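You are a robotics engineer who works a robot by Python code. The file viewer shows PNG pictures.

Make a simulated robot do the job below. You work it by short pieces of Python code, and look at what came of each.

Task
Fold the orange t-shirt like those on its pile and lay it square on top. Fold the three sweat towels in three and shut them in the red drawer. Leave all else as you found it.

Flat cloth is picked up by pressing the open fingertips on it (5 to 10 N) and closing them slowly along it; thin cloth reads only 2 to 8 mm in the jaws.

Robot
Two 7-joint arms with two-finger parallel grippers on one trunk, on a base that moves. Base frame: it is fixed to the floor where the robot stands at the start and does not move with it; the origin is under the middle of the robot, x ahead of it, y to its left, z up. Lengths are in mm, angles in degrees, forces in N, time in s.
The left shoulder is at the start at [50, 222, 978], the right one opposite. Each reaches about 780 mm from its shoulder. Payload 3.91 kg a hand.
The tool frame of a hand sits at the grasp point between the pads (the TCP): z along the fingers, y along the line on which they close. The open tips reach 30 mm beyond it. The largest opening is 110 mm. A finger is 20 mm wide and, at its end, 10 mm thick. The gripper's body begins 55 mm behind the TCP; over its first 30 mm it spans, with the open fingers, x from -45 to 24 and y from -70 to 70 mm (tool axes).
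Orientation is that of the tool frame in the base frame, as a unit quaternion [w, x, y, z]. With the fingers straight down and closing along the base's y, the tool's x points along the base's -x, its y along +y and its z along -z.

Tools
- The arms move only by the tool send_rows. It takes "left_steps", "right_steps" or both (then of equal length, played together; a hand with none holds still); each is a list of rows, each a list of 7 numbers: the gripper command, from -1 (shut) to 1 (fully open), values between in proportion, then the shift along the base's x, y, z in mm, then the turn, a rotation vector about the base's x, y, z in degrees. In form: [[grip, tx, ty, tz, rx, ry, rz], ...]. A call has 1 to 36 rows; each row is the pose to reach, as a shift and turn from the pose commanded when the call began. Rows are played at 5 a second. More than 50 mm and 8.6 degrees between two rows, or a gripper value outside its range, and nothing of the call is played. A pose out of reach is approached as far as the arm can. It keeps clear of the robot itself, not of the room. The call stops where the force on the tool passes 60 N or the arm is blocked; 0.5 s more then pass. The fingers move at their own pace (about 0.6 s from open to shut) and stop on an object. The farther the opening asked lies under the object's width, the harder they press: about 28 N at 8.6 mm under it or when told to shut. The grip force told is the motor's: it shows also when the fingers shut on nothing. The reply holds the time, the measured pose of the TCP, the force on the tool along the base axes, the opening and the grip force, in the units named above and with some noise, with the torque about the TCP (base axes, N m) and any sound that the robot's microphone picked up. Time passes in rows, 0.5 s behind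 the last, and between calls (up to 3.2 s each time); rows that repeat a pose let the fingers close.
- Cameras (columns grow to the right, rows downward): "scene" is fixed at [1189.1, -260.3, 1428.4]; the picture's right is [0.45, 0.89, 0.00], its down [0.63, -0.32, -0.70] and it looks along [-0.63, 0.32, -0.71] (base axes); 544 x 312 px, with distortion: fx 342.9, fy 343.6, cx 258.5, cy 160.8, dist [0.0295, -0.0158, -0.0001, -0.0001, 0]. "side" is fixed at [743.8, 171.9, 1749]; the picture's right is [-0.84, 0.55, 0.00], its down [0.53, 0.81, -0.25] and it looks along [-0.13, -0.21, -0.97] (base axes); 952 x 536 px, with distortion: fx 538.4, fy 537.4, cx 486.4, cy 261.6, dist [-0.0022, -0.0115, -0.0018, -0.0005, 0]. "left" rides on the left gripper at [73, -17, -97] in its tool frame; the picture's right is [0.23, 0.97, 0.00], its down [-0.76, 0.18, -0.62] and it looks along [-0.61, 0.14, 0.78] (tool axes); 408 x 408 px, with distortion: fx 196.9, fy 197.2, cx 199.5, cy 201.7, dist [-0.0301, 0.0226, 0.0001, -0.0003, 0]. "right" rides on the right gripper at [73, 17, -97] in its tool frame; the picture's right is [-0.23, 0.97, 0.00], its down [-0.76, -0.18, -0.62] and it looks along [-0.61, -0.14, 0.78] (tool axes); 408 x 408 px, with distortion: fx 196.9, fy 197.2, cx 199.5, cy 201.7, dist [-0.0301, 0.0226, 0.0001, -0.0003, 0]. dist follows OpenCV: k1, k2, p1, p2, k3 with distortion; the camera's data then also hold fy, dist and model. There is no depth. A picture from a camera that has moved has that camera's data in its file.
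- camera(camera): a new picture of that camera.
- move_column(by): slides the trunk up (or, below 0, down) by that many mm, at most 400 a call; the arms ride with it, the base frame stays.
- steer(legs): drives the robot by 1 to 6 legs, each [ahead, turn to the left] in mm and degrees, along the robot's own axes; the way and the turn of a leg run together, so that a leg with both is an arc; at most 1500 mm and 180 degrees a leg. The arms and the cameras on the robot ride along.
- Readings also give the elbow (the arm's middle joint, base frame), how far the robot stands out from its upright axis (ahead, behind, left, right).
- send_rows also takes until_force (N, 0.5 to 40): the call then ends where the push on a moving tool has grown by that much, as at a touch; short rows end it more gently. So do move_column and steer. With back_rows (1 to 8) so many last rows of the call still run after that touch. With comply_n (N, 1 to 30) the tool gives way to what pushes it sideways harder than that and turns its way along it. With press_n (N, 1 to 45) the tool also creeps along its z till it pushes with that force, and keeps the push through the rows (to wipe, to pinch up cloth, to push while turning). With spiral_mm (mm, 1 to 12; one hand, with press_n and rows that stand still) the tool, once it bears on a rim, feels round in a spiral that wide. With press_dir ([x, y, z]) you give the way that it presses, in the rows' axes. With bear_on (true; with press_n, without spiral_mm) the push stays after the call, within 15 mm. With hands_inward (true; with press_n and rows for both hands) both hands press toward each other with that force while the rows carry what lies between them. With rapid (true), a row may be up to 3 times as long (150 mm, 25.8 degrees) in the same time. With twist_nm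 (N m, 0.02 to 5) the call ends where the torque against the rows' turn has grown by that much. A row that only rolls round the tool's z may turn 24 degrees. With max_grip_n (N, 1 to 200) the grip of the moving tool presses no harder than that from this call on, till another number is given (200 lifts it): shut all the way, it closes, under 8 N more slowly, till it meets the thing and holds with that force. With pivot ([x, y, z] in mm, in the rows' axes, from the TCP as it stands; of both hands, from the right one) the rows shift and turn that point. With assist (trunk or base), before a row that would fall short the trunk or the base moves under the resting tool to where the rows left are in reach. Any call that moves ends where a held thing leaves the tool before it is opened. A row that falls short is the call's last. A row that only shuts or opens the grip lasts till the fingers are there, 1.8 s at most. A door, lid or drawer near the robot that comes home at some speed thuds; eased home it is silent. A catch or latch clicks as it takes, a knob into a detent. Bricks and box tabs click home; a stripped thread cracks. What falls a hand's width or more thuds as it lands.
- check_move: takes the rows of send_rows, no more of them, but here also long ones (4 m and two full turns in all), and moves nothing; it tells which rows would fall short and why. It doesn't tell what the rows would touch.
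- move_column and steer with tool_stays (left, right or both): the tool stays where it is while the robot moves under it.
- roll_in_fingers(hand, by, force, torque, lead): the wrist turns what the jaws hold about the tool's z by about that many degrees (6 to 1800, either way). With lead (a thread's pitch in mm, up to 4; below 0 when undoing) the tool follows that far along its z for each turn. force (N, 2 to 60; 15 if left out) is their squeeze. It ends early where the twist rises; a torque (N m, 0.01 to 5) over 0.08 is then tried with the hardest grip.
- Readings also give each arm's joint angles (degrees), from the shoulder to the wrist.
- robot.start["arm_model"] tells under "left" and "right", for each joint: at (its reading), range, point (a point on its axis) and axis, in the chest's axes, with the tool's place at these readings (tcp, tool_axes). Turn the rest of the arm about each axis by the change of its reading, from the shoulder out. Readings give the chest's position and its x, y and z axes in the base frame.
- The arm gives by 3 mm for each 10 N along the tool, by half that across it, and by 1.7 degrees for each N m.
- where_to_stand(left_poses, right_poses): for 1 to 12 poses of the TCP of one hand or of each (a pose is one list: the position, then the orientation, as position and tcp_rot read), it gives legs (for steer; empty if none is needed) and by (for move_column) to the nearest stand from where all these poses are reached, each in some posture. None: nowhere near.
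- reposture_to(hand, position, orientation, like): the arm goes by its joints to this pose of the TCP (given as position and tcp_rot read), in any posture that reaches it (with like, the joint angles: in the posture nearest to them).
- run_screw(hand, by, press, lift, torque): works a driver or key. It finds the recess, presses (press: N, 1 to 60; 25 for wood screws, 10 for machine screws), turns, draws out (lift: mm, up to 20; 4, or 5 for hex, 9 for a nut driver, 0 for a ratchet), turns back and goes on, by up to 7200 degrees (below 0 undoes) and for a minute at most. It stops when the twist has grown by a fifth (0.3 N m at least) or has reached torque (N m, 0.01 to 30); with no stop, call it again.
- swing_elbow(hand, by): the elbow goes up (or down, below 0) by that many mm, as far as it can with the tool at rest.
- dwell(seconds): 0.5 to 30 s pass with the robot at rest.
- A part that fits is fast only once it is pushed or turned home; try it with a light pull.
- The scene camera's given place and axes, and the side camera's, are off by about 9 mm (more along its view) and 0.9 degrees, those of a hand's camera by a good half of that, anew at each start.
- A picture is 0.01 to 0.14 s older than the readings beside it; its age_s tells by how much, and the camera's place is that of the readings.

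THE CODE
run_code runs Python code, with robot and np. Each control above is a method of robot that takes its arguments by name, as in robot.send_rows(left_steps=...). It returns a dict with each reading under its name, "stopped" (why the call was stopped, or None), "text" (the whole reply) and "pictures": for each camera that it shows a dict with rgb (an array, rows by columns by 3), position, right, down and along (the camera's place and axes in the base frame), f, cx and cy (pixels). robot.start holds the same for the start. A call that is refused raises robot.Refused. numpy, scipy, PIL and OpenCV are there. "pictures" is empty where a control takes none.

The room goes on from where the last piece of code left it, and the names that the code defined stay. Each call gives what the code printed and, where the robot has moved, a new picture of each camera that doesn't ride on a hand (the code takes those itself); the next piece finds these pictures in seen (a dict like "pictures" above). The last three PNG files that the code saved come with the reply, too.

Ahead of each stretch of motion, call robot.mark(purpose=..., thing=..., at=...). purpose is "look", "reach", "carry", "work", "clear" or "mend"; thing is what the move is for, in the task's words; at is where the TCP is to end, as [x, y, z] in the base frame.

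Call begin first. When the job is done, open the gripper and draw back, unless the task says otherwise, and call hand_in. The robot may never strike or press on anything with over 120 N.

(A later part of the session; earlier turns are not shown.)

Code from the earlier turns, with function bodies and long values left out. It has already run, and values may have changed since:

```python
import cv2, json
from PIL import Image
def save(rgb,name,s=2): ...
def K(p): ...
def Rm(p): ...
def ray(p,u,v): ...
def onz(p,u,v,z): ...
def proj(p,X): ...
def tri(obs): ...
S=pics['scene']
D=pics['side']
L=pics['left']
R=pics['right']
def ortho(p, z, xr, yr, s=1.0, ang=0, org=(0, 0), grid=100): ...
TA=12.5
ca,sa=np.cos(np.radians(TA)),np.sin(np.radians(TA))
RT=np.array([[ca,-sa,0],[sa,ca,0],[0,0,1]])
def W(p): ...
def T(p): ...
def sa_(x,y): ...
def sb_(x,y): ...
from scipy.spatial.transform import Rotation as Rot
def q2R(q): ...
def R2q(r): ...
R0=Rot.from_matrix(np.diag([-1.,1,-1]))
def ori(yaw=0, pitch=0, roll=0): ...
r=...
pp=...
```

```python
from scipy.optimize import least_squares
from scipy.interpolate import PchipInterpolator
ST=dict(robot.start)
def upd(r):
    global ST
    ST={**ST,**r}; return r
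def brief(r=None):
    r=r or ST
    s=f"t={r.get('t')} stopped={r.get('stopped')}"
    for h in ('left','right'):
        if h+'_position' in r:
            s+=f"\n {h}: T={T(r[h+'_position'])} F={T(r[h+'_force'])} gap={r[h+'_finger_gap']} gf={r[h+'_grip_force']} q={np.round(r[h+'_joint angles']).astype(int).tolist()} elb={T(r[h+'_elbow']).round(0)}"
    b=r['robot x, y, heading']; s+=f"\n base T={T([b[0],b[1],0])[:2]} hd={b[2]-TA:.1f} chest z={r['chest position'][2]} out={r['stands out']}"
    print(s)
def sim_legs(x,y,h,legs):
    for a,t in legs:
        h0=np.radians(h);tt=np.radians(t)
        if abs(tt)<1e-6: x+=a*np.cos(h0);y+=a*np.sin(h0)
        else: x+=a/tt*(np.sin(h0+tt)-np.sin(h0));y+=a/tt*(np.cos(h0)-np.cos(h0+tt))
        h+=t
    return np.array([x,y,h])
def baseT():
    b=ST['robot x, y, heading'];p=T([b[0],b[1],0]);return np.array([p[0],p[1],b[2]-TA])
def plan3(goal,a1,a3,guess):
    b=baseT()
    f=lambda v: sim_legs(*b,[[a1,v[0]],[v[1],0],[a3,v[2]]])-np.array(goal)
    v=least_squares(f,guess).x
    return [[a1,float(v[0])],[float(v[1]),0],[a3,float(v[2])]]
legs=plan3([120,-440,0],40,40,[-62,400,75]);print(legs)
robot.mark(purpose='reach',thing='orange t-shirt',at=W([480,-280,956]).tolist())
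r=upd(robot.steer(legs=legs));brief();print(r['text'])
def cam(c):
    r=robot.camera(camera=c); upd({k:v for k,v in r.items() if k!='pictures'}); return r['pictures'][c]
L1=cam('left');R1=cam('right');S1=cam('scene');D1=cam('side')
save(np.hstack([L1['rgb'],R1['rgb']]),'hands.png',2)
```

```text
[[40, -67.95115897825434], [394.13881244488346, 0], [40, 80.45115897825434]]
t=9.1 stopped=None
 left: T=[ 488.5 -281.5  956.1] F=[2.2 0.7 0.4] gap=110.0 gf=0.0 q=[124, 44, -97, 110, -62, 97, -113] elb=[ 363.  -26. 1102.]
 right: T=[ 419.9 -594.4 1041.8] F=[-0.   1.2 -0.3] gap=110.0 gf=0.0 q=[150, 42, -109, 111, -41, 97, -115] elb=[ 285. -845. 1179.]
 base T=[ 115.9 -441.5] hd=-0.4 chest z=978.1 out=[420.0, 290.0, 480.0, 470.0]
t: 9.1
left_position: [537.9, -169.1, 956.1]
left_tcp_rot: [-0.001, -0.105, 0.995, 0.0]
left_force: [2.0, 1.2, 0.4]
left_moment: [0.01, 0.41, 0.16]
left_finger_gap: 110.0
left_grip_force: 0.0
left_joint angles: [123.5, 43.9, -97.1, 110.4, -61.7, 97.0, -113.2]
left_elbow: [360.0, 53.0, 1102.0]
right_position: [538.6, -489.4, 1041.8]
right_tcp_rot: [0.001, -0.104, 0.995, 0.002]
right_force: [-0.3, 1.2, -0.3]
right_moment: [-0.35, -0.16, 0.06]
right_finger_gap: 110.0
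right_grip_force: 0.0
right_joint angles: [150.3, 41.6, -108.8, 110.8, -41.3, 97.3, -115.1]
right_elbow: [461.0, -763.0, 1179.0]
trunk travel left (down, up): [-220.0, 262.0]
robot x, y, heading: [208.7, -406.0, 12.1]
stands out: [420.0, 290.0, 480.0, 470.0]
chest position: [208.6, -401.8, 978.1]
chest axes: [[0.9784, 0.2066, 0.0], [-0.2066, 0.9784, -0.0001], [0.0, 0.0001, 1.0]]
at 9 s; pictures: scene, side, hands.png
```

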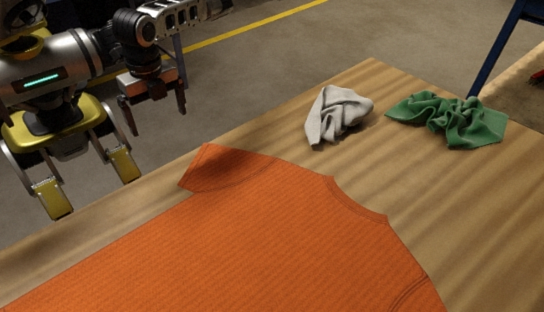

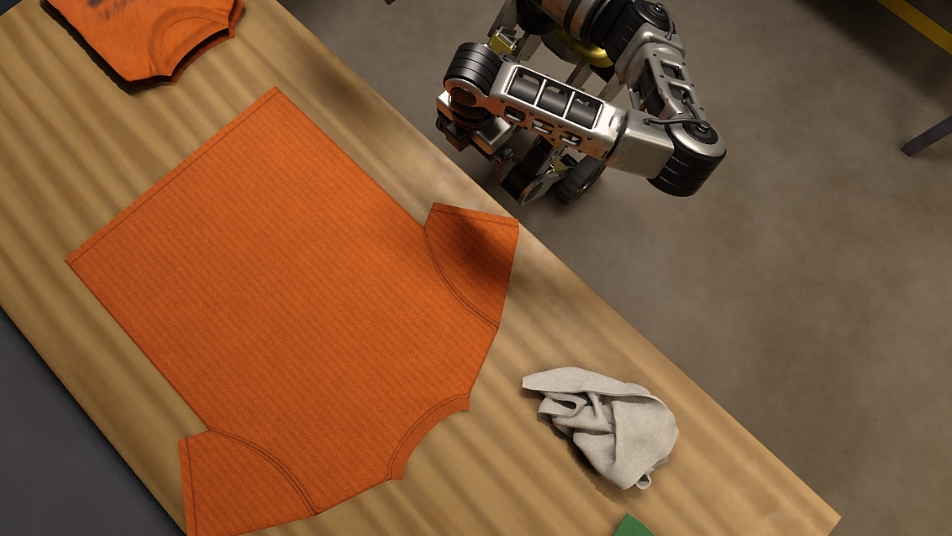

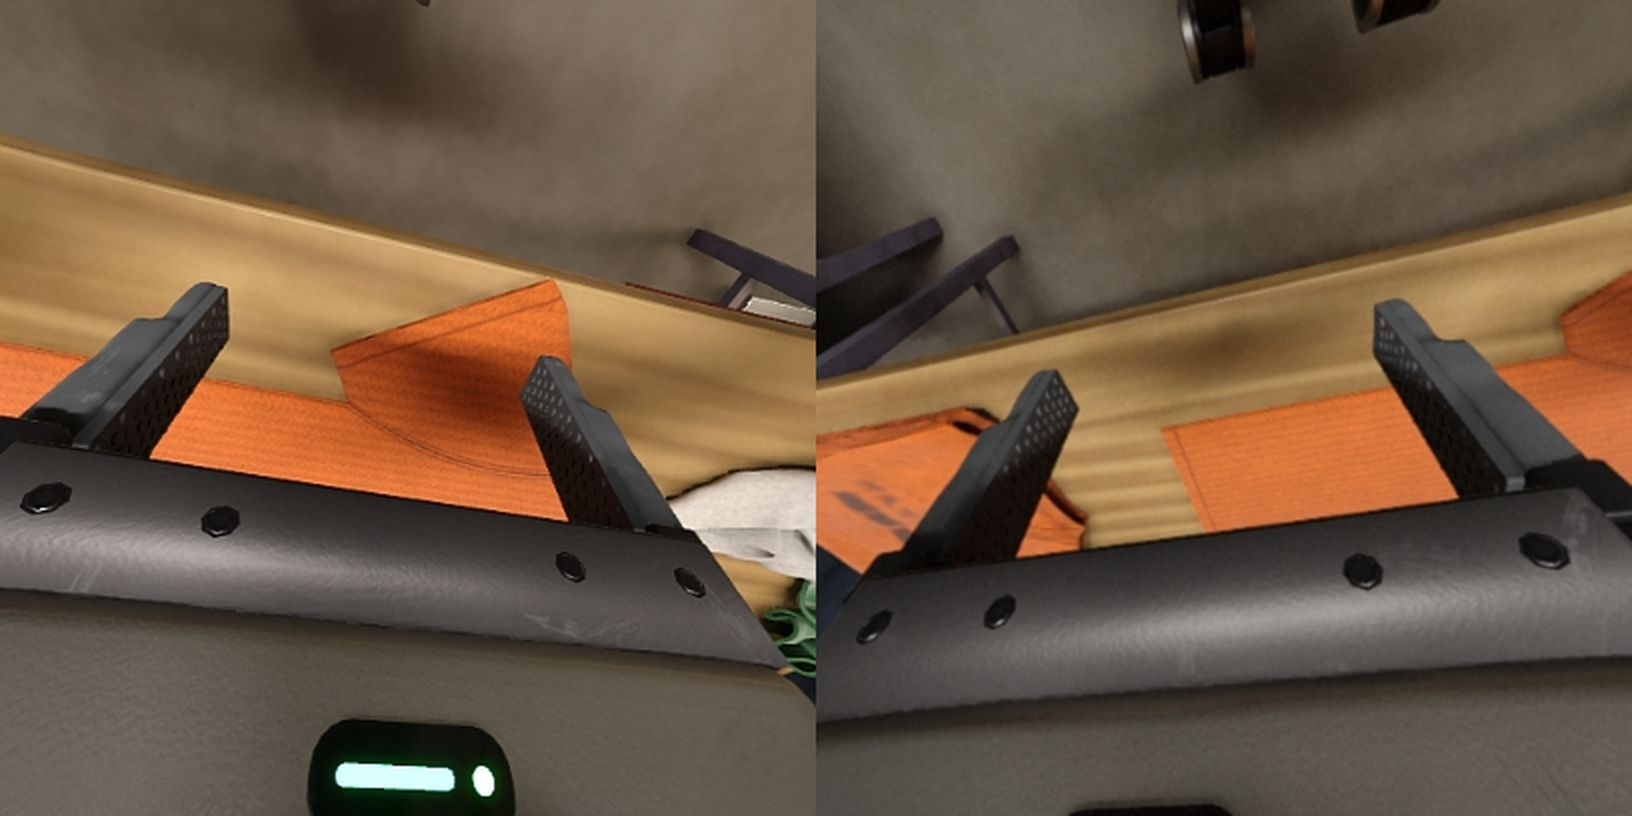

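```python
YAW={'left':0.,'right':0.}
GAP={'left':110.,'right':110.}
def cur(h):
    p=T(ST[h+'_position']);r=Rot.from_euler('z',-TA,degrees=True)*q2R(ST[h+'_tcp_rot'])*R0.inv()
    ro,pi,ya=r.as_euler('XYZ',degrees=True)
    ya+=360*np.round((YAW[h]-ya)/360)
    return np.array([*p,ya,-pi,ro,GAP[h]])
def g2c(g): return float(np.clip(g/55.-1,-1,1))
def build(wp,step=40.,astep=7.5,ease=True,minrows=2,gstep=40.):
    # wp: {hand:[[x,y,z,yaw,pitch,roll,gap],...]}, None keeps the previous value
    P={}
    for h,l in wp.items():
        a=[cur(h)]
        for w in l:
            w=list(w)+[None]*(7-len(w)); a.append(np.array([a[-1][i] if w[i] is None else w[i] for i in range(7)],float))
        P[h]=np.array(a)
    n=len(next(iter(P.values())))
    dt=np.zeros(n-1)
    for a in P.values():
        for i in range(n-1):
            ang=np.linalg.norm(a[i+1,3:6]-a[i,3:6])
            dt[i]=max(dt[i],np.linalg.norm(a[i+1,:3]-a[i,:3])/step,ang/astep,abs(a[i+1,6]-a[i,6])/gstep,0.2)
    tk=np.r_[0,np.cumsum(dt)]
    F={h:PchipInterpolator(tk,a,axis=0) for h,a in P.items()}
    # arc length in row units
    ts=np.linspace(0,tk[-1],600);c=np.zeros(599)
    for h in P:
        v=F[h](ts);rr=[ori(*x[3:6]) for x in v];rr=Rot.concatenate(rr)
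        an=np.degrees((rr[1:]*rr[:-1].inv()).magnitude())
        c=np.maximum.reduce([c,np.linalg.norm(np.diff(v[:,:3],axis=0),axis=1)/step,an/astep,np.abs(np.diff(v[:,6]))/gstep])
    s=np.r_[0,np.cumsum(c+1e-9)]
    N=max(minrows,int(np.ceil(s[-1]+(1.0 if ease else 0))))
    w=np.ones(N)
    if ease and N>2: w[0]=w[-1]=0.5
    tt=np.interp(np.cumsum(w)/w.sum()*s[-1],s,ts)
    return {h:F[h](tt) for h in P}
def torows(h,tr):
    p0=np.array(ST[h+'_position']);r0=q2R(ST[h+'_tcp_rot']);rows=[];prev=np.zeros(3)
    for v in tr:
        rv=np.degrees((ori(*v[3:6])*r0.inv()).as_rotvec());n=np.linalg.norm(rv)
        if n>90:
            alt=rv*(1-360/n)
            if np.linalg.norm(alt-prev)<np.linalg.norm(rv-prev): rv=alt
        prev=rv
        rows.append([g2c(v[6]),*map(float,W(v[:3])-p0),*map(float,rv)])
    return rows
def check(wp,**k):
    tr=build(wp,**k); a={h+'_steps':torows(h,t)[:36] for h,t in tr.items()}
    r=robot.check_move(**a); print(len(next(iter(tr.values()))),'rows:',r['text'][:700]); return r
def play(tr,**opt):
    n=len(next(iter(tr.values())));i=0
    parts=int(np.ceil(n/36));m=int(np.ceil(n/parts))
    while i<n:
        r=upd(robot.send_rows(**{h+'_steps':torows(h,t[i:i+m]) for h,t in tr.items()},**opt))
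        for h,t in tr.items():
            e=t[min(i+m,n)-1];YAW[h]=e[3];GAP[h]=e[6]
        i+=m
        if r['stopped']: break
    return r
def go(wp,step=40.,astep=7.5,ease=True,minrows=2,gstep=40.,hold=0,**opt):
    tr=build(wp,step,astep,ease,minrows,gstep)
    if hold: tr={h:np.vstack([t]+[t[-1:]]*hold) for h,t in tr.items()}
    r=play(tr,**opt); brief(r)
    ex=[l for l in r['text'].split('\n') if l.split(':')[0] not in r or l.split(':')[0]=='stopped']
    if ex: print('  >>',ex)
    return r
def mark(p,t,at): robot.mark(purpose=p,thing=t,at=[float(x) for x in W(at[:3])])
wp={'left':[[505,-235,960,90,0,0,80]],'right':[[560,-690,1030,-90,0,-12,80]]}
check(wp)
check({'left':wp['left']+[[526,-190,870,180,10,0,50]],'right':wp['right']+[[642,-669,870,-180,10,0,50]]})
```

```text
14 rows: every row is in reach
26 rows: every row is in reach
at 9 s; pictures: scene, side
```

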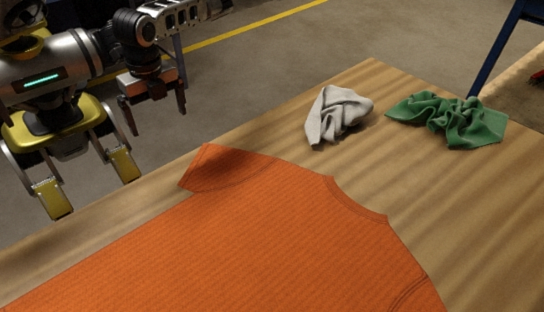

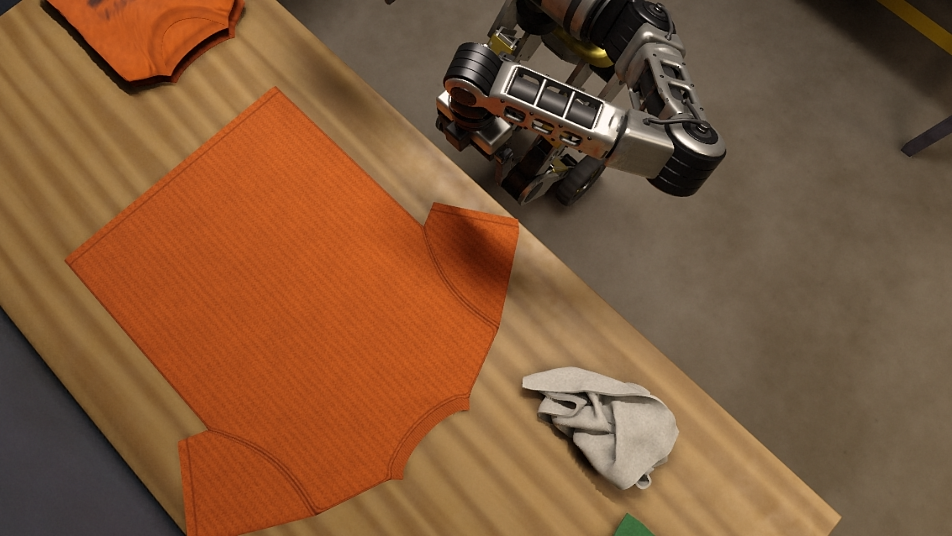

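```python
def vcam(h,v):
    r=ori(*v[3:6]);sg=-1 if h=='left' else 1
    c=dict(L if h=='left' else R);q=q2R(robot.start[h+'_tcp_rot'])
    for k in ('right','down','along'): c[k]=r.apply(q.inv().apply(np.array(c[k])))
    c['position']=W(v[:3])+r.apply([73,17*sg,-97]);return c
v=[600,-715,1030,-90,0,-22,90]
print(proj(vcam('right',v),[W(p) for p in [(555,-1215,830),(830,-1215,830),(555,-850,830),(830,-850,830)]]))
wp={'left':[[510,-230,950,90,0,0,90]],'right':[v]}
check(wp)
mark('reach','orange t-shirt',[526,-190,870])
r=go(wp)
L2=cam('left');R2=cam('right');S2=cam('scene');D2=cam('side')
save(np.hstack([L2['rgb'],R2['rgb']]),'hands.png',2)
```

```text
[[212.8 222.8]
 [298.4 208.4]
 [181.  143.1]
 [349.8 104.9]]
14 rows: every row is in reach
t=12.3 stopped=None
 left: T=[ 510.  -230.4  950.1] F=[-1.1 -0.7 -0.6] gap=91.0 gf=0.0 q=[131, 49, -110, 108, -62, 94, -34] elb=[ 333.   -5. 1111.]
 right: T=[ 600.  -715.4 1030.2] F=[-1.1  1.3 -0.1] gap=89.7 gf=0.0 q=[142, 25, -134, 74, -62, 102, -62] elb=[ 344. -776. 1186.]
 base T=[ 115.9 -441.5] hd=-0.4 chest z=978.1 out=[550.0, 290.0, 500.0, 410.0]
at 12 s; pictures: scene, side, hands.png
```

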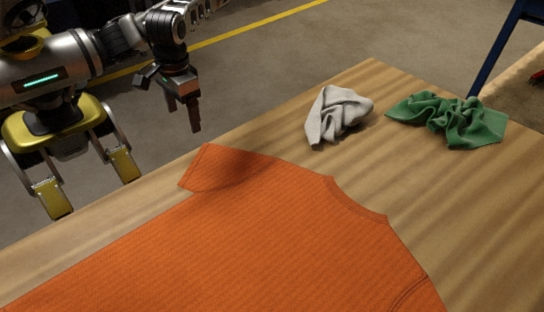

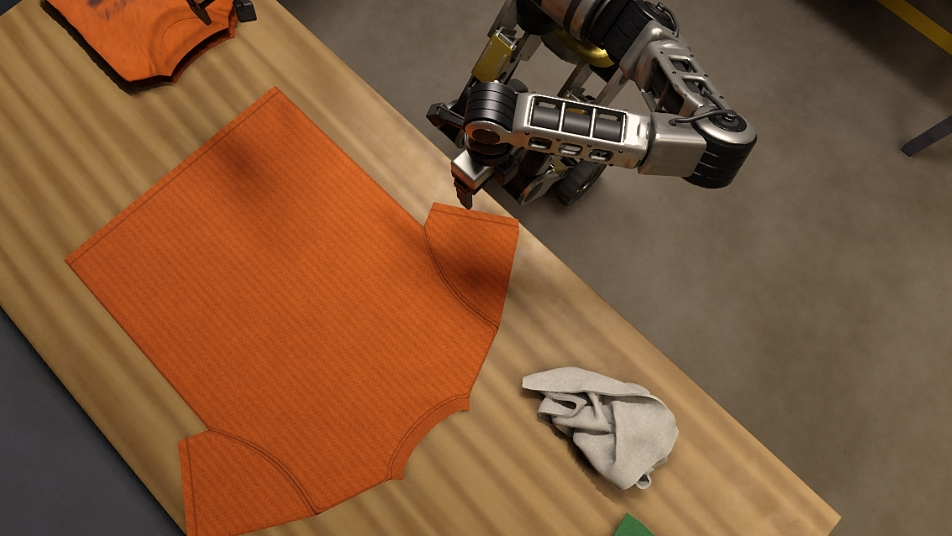

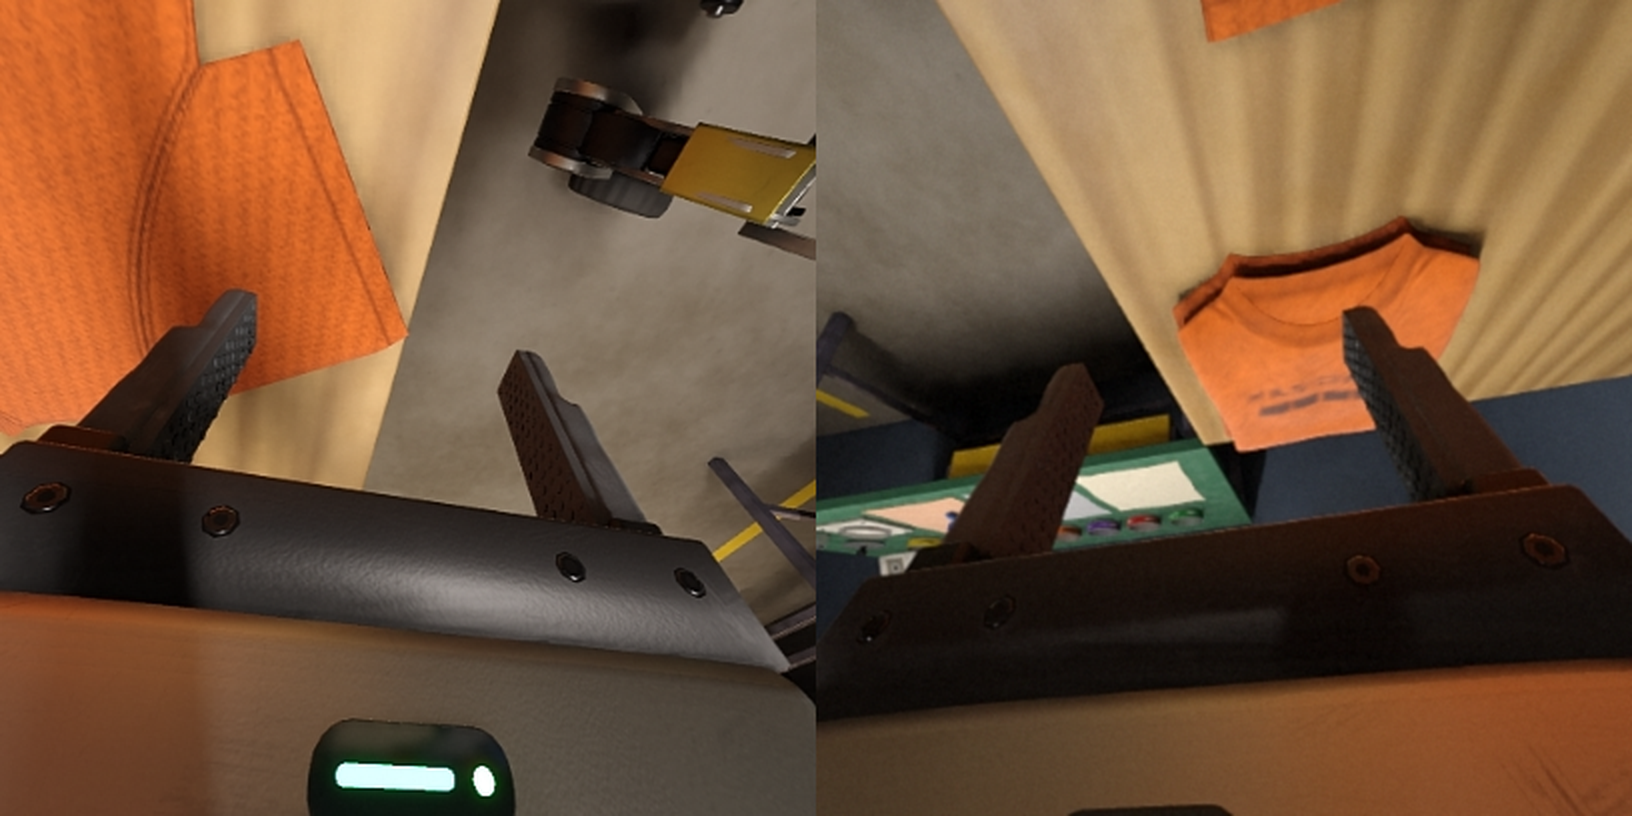

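```python
def crops(lst,name,r=14,s=8,cols=7):
    t=[]
    for p,u,v,lab in lst:
        im=cv2.getRectSubPix(np.asarray(p['rgb']).astype(np.uint8),(2*r+1,2*r+1),(float(u),float(v)))
        im=cv2.resize(im,None,fx=s,fy=s,interpolation=cv2.INTER_CUBIC);c=im.shape[0]//2
        cv2.drawMarker(im,(c,c),(0,255,255),0,14,1);cv2.putText(im,lab,(2,14),0,0.5,(255,255,255),1);t.append(im)
    while len(t)%cols: t.append(np.zeros_like(t[0]))
    save(np.vstack([np.hstack(t[i:i+cols]) for i in range(0,len(t),cols)]),name,1)
def refine(p,u,v,w=4):
    a=np.asarray(p['rgb']).astype(np.float32);g=(a[...,0]-a[...,1])/(a[...,0]+a[...,1]+10)*255
    c=np.array([[[u,v]]],np.float32);cv2.cornerSubPix(cv2.GaussianBlur(g,(0,0),0.6),c,(w,w),(-1,-1),(3,40,0.01));return float(c[0,0,0]),float(c[0,0,1])
IM=dict(S=S,D=D,L=L,R=R,L1=L1,R1=R1,L2=L2,R2=R2)
obs={'slN1':[('S',177,184.5),('D',434,202),('R',220,243),('L1',165.5,175.5),('L2',150,20),('R1',372,157)],
'slN2':[('S',204.5,142.5),('D',519,219),('R',262,202),('L1',277,140),('L2',203.5,167.5),('L',32,182)],
'pitN':[('S',193.5,192.5),('D',424,226),('L1',174,200),('L2',99.5,32),('R1',374,177)],
'hemN':[('D',276,86),('R1',173.5,214),('R2',196,21)],
'colN':[('S',333.5,175.5),('D',468,410)],
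'colF':[('S',387,215),('D',402,479)],}
lst=[]
for k in obs:
    obs[k]=[(n,*refine(IM[n],u,v,3)) for n,u,v in obs[k]]
obs['tc']=[('S',371.3,57),('D',841.3,517.5)]
obs['shN']=[('S',277.5,157.7),('D',499,328)]
obs['shF']=[('S',427.5,276),('D',317,514.5)]
obs['ptF']=[('D',170.6,75.2),('R2',296,116.5)]
obs['ptN']=[('D',228,27.2),('R2',208.5,138)]
obs['pcF']=[('D',128.6,81.2),('R2',331.5,130)]
for k in obs:
    for n,u,v in obs[k]: lst.append((IM[n],u,v,k+' '+n))
crops(lst,'a.png')
```

```text
at 12 s; pictures: a.png
```

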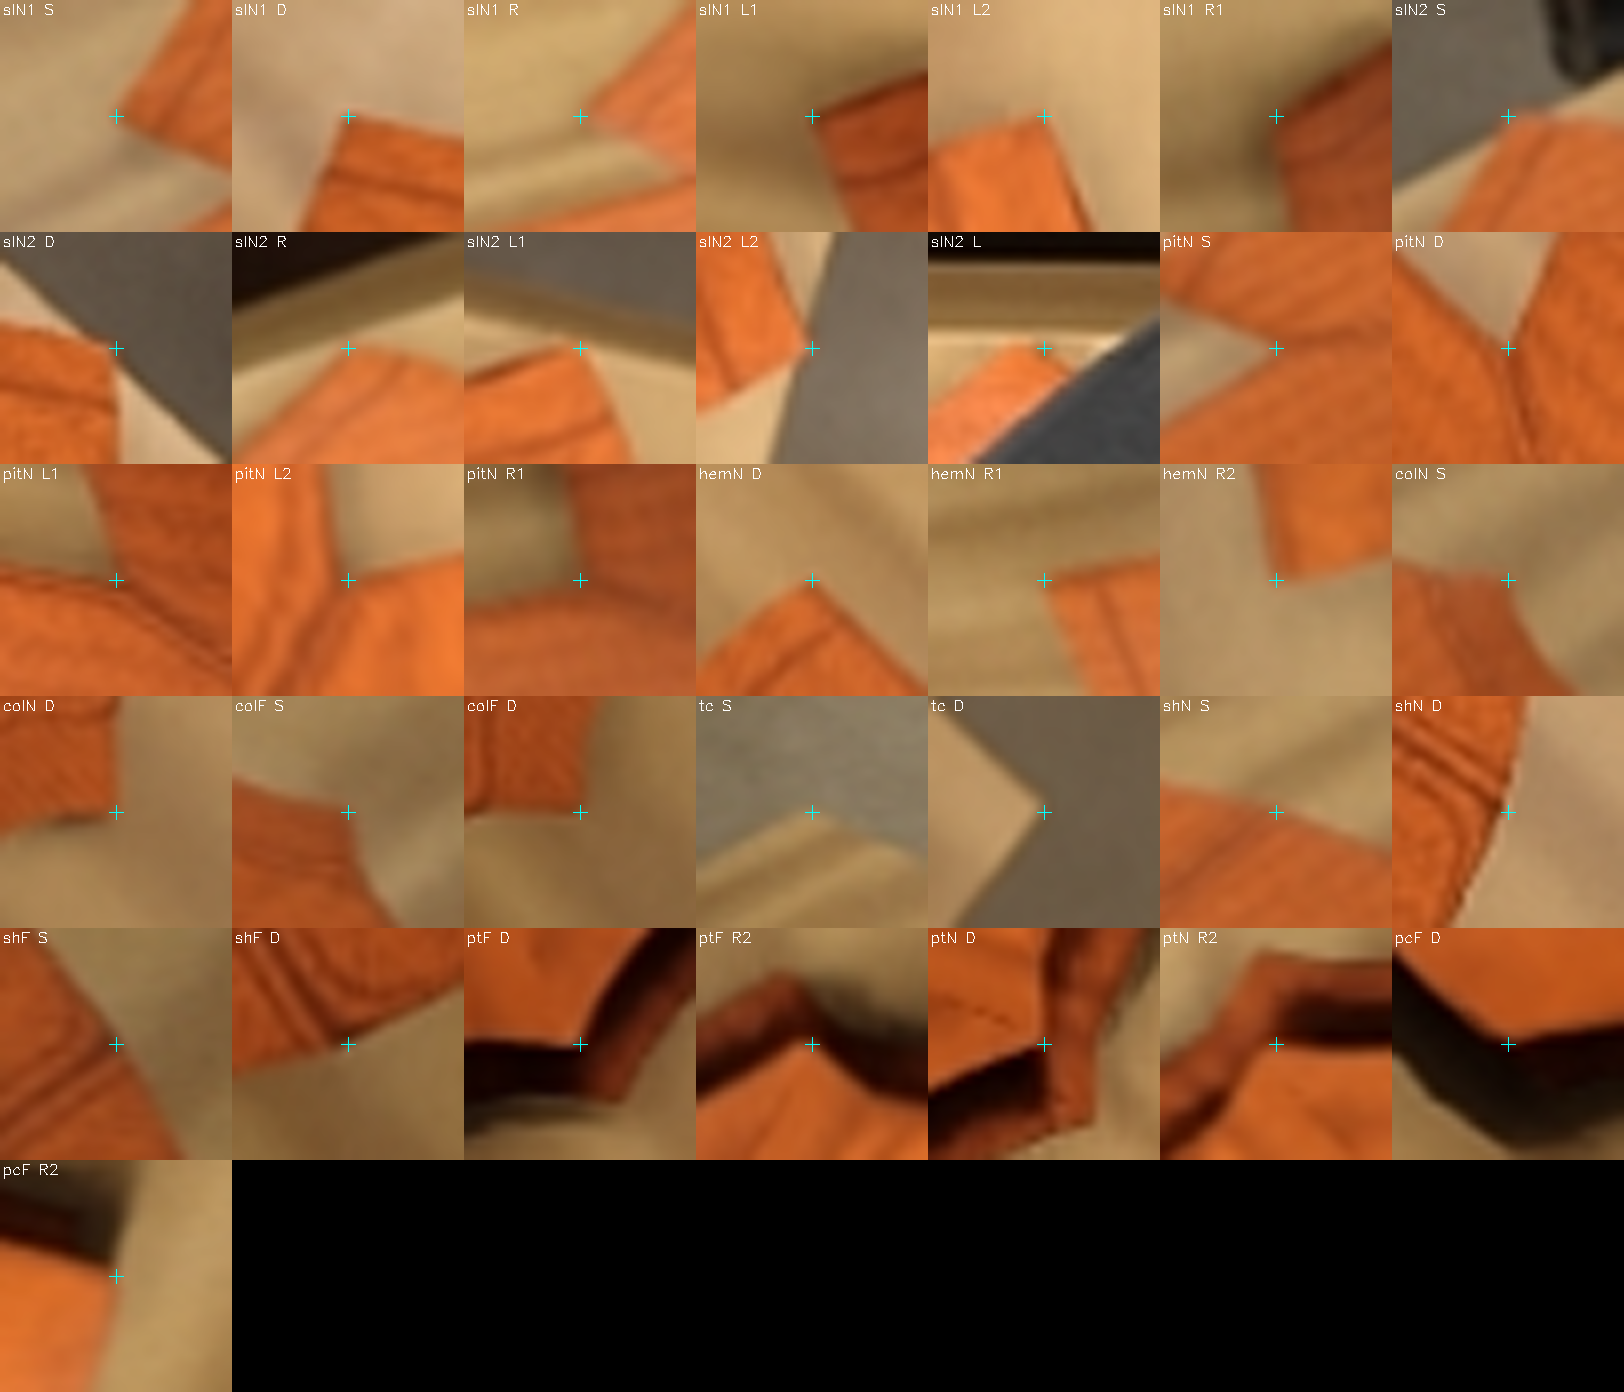

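```python
CAL={k:np.zeros(6) for k in 'SDLR'}
def corr(p,k,c=None):
    c=CAL[k] if c is None else c
    M=Rm(p);u,s,vt=np.linalg.svd(M);M=u@vt
    M2=Rot.from_rotvec(np.radians(c[3:])).as_matrix()@M
    q=dict(p);q['position']=np.array(p['position'])+M.T@c[:3];q['right'],q['down'],q['along']=M2;return q
flat=['slN1','slN2','pitN','hemN','colN','colF','tc','shN','shF']
EXTRA=[]
def solve(zprior=None):
    keys=list(obs);X0=[tri([(IM[n],u,v) for n,u,v in obs[k]])[0] for k in keys]
    def f(x):
        cal={k:x[6*i:6*i+6] for i,k in enumerate('SDLR')};res=[]
        cs={n:corr(IM[n],n[0],cal[n[0]]) for n in IM}
        for j,k in enumerate(keys):
            X=x[25+3*j:28+3*j]
            for n,u,v in obs[k]: res+=list((proj(cs[n],X)[0]-[u,v])/(1.2 if k=='slN2' else 0.7))
            if k in flat: res.append((X[2]-x[24])/0.7)
        for n,X,u,v,sg in EXTRA: res+=list((proj(cs[n],X)[0]-[u,v])/sg)
        for k in 'SD': res+=list(cal[k]/[4,4,7,.52,.52,.52])
        for k in 'LR': res+=list(cal[k]/[2.5,2.5,4,.3,.3,.3])
        if zprior: res.append((x[24]-zprior)/0.7)
        return np.array(res)
    s=least_squares(f,np.r_[np.zeros(24),805,np.ravel(X0)],loss='soft_l1')
    for i,k in enumerate('SDLR'): CAL[k]=s.x[6*i:6*i+6];print(k,np.round(CAL[k],2).tolist())
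    print('z',s.x[24],'rms',np.sqrt(np.mean(s.fun**2)),np.abs(s.fun).max())
    for j,k in enumerate(keys): print(k,T(s.x[25+3*j:28+3*j]))
    return s
s=solve()
def tips(p,h,st,gap):
    r=q2R(st[h+'_tcp_rot']);return np.array([np.array(st[h+'_position'])+r.apply([a,b*gap/2,30]) for b in (-1,1) for a in (10,-10)])
lst=[]
for n,h in (('L','left'),('R','right')):
    for u,v in proj(corr(IM[n],n),tips(None,h,robot.start,110)): lst.append((IM[n],u,v,n))
crops(lst,'a.png',r=20,s=6,cols=4)
save(np.hstack([ortho(corr(R2,'R'),840,(450,950),(-1350,-650),1.3,TA,grid=50),ortho(corr(D,'D'),840,(450,950),(-1350,-650),1.3,TA,grid=50)]),'b.png',1)
```

```text
S [0.79, 0.92, 3.48, -0.19, -0.74, -0.27]
D [-0.54, -2.59, 6.15, -0.12, -0.32, -0.16]
L [4.44, 3.06, -3.07, 0.15, 0.02, -0.0]
R [1.68, -1.8, 4.81, -0.12, -0.03, 0.16]
z 807.7410742023317 rms 0.4927874058706079 1.7756718464933736
slN1 [ 573.  -309.9  808.2]
slN2 [ 487.9 -174.7  807.7]
pitN [ 617.6 -291.   807.5]
hemN [ 619.3 -703.1  807.8]
colN [790.8  -2.4 807.7]
colF [944.3  -2.2 807.9]
tc [492.8 549.8 807.7]
shN [656.7 -61.6 807.6]
shF [1077.1  -61.7  807.7]
ptF [ 748.9 -850.5  827. ]
ptN [ 605.2 -845.4  837.1]
pcF [ 813.1 -890.3  834.7]
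at 12 s; pictures: a.png, b.png
```

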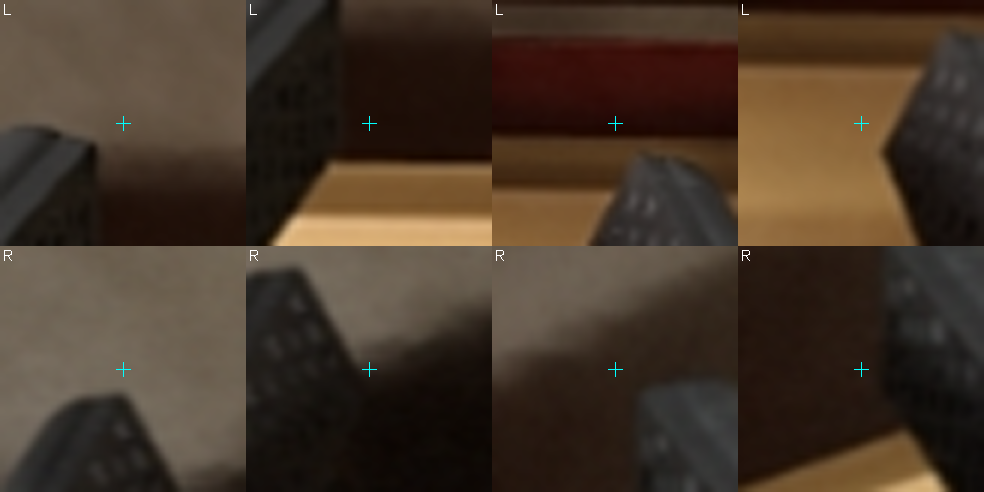

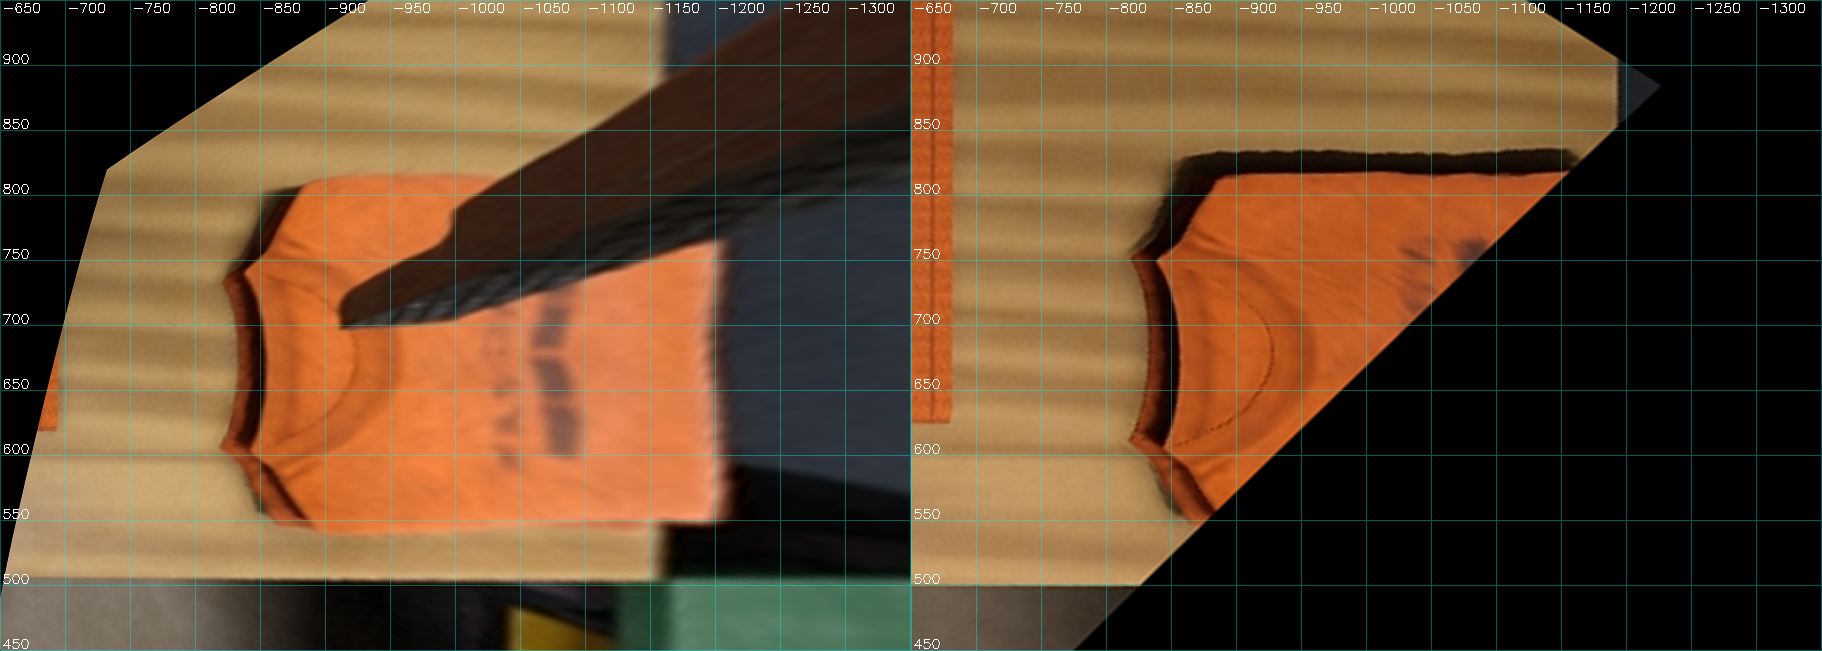

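```python
def shot(*cs):
    out=[]
    for c in cs: out.append(corr(cam(c),{'scene':'S','side':'D','left':'L','right':'R'}[c]))
    return out if len(out)>1 else out[0]
def hands(name='hands.png'):
    global l_,r_
    l_,r_=shot('left','right');save(np.hstack([l_['rgb'],r_['rgb']]),name,2)
mark('reach','orange t-shirt',[526,-192,846])
wp={'left':[[526,-193,872,172,0,0,50],[526,-192,846,180,0,0,50]],'right':[[634,-666,872,-172,0,0,50],[634,-665,846,-180,0,0,50]]}
check(wp)
r=go(wp)
hands()
```

```text
14 rows: every row is in reach
t=15.5 stopped=None
 left: T=[ 525.9 -192.2  845.3] F=[ 0.3 -0.7 -0.1] gap=49.0 gf=0.0 q=[127, 54, -125, 112, -72, 79, 50] elb=[ 328.   14. 1082.]
 right: T=[ 633.5 -665.   845.4] F=[ 0.  -0.4  1.7] gap=51.7 gf=0.0 q=[118, 34, -124, 81, -64, 78, 36] elb=[ 394. -817. 1088.]
 base T=[ 115.9 -441.5] hd=-0.4 chest z=978.2 out=[620.0, 290.0, 530.0, 450.0]
at 15 s; pictures: scene, side, hands.png
```

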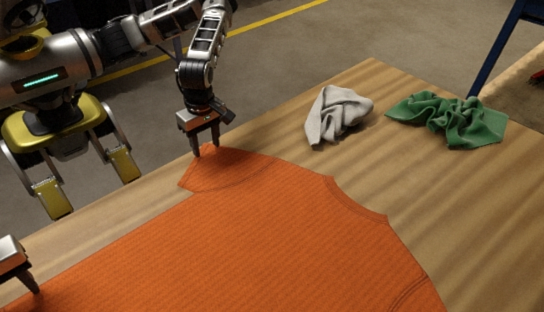

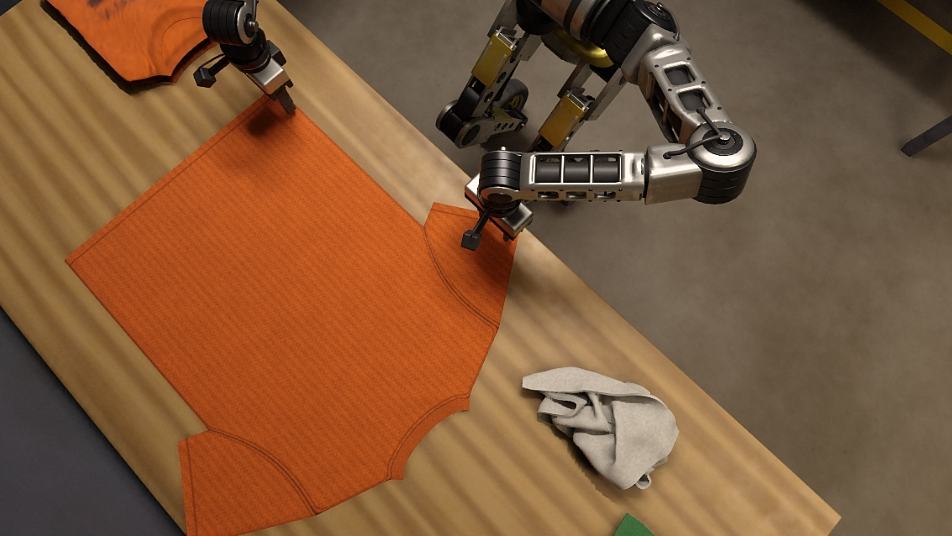

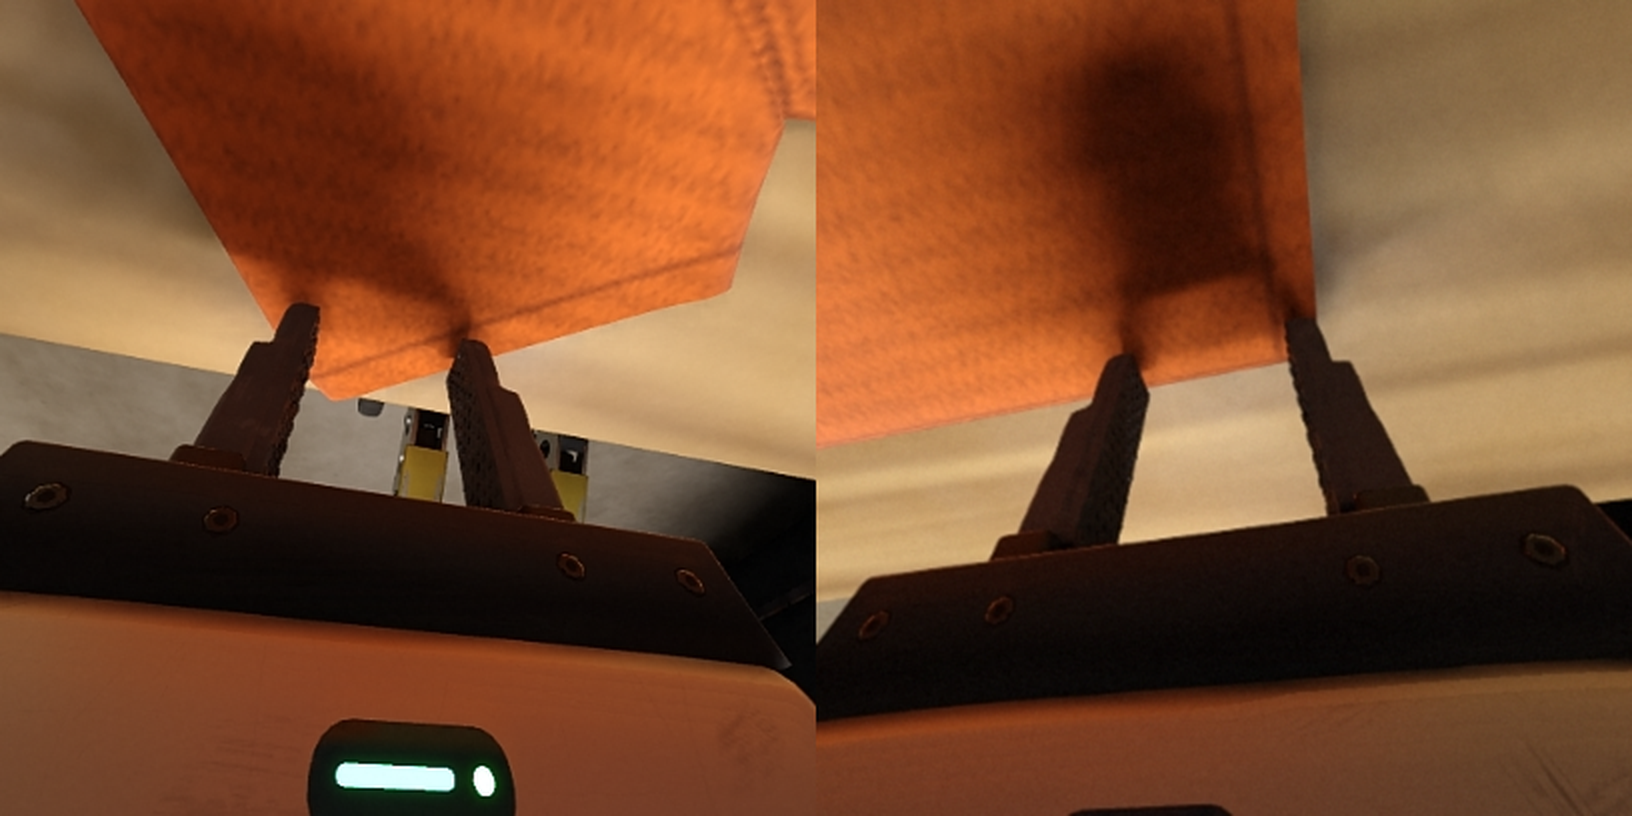

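```python
mark('work','orange t-shirt',[526,-192,836])
def still(hs,n): return {h:np.array([cur(h)]*n) for h in hs}
r=play(still(['left','right'],5),press_n=7,bear_on=True);brief(r);print(r['text'][-400:])
```

```text
t=17.0 stopped=None
 left: T=[ 526.  -191.8  832.2] F=[-0.6  1.   4.9] gap=49.1 gf=0.2 q=[126, 54, -126, 112, -73, 78, 50] elb=[ 331.   15. 1078.]
 right: T=[ 634.1 -664.3  839. ] F=[-1.2  0.2  2.1] gap=51.7 gf=0.1 q=[117, 34, -124, 81, -64, 77, 36] elb=[ 396. -816. 1085.]
 base T=[ 115.9 -441.5] hd=-0.4 chest z=978.2 out=[620.0, 290.0, 530.0, 450.0]
.0, 1085.0]
left joints allow a turn about the tool's z of: [220.0, -120.0]
right joints allow a turn about the tool's z of: [140.0, -210.0]
trunk travel left (down, up): [-220.0, 262.0]
robot x, y, heading: [208.7, -406.0, 12.1]
stands out: [620.0, 290.0, 530.0, 450.0]
chest position: [208.4, -402.0, 978.2]
chest axes: [[0.9784, 0.2068, 0.0004], [-0.2068, 0.9784, 0.0001], [-0.0003, -0.0002, 1.0]]
at 17 s; pictures: scene, side
```

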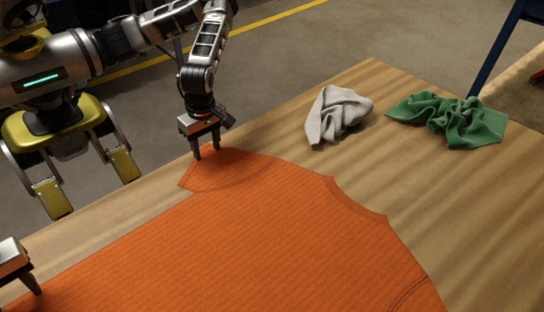

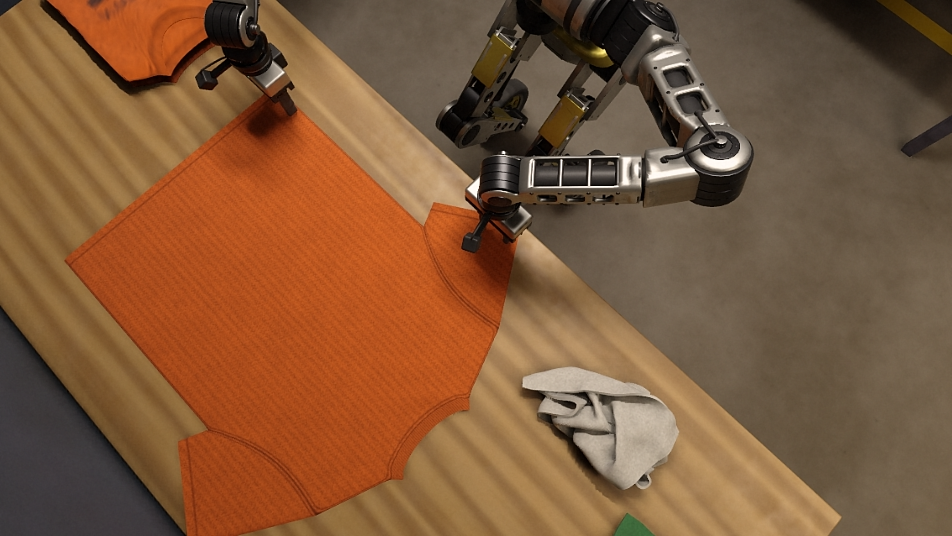

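```python
def pinch(sh,pre=4,n=8,N=7.5,dz=None,post=2,g1=0,**opt):
    tr={}
    for h,d in sh.items():
        c=cur(h);c0=c.copy();rows=[]
        for i in range(pre):
            c=c0.copy()
            if dz and h in dz: c[2]+=dz[h]*min(1,(i+1)/2)
            rows.append(c)
        for i in range(n):
            e=c.copy();f=(i+1)/n;e[0]+=d[0]*f;e[1]+=d[1]*f;e[6]=c[6]*(1-f)+g1*f;rows.append(e)
        rows+=[e]*post;tr[h]=np.array(rows)
    r=play(tr,press_n=N,press_dir=[0,0,-1],**opt);brief(r);return r
r=pinch({'left':(0,0),'right':(0,24)},pre=5,dz={'right':-5},N=8)
hands()
```

```text
t=20.1 stopped=None
 left: T=[ 525.8 -192.5  832.2] F=[-0.6 -1.9  8.1] gap=4.5 gf=27.9 q=[125, 54, -126, 112, -74, 77, 50] elb=[ 331.   15. 1077.]
 right: T=[ 633.7 -641.4  832.9] F=[-2.  -3.9  7.3] gap=6.5 gf=2.5 q=[116, 32, -124, 81, -65, 76, 40] elb=[ 403. -804. 1084.]
 base T=[ 115.9 -441.5] hd=-0.4 chest z=978.2 out=[620.0, 290.0, 530.0, 440.0]
at 20 s; pictures: scene, side, hands.png
```

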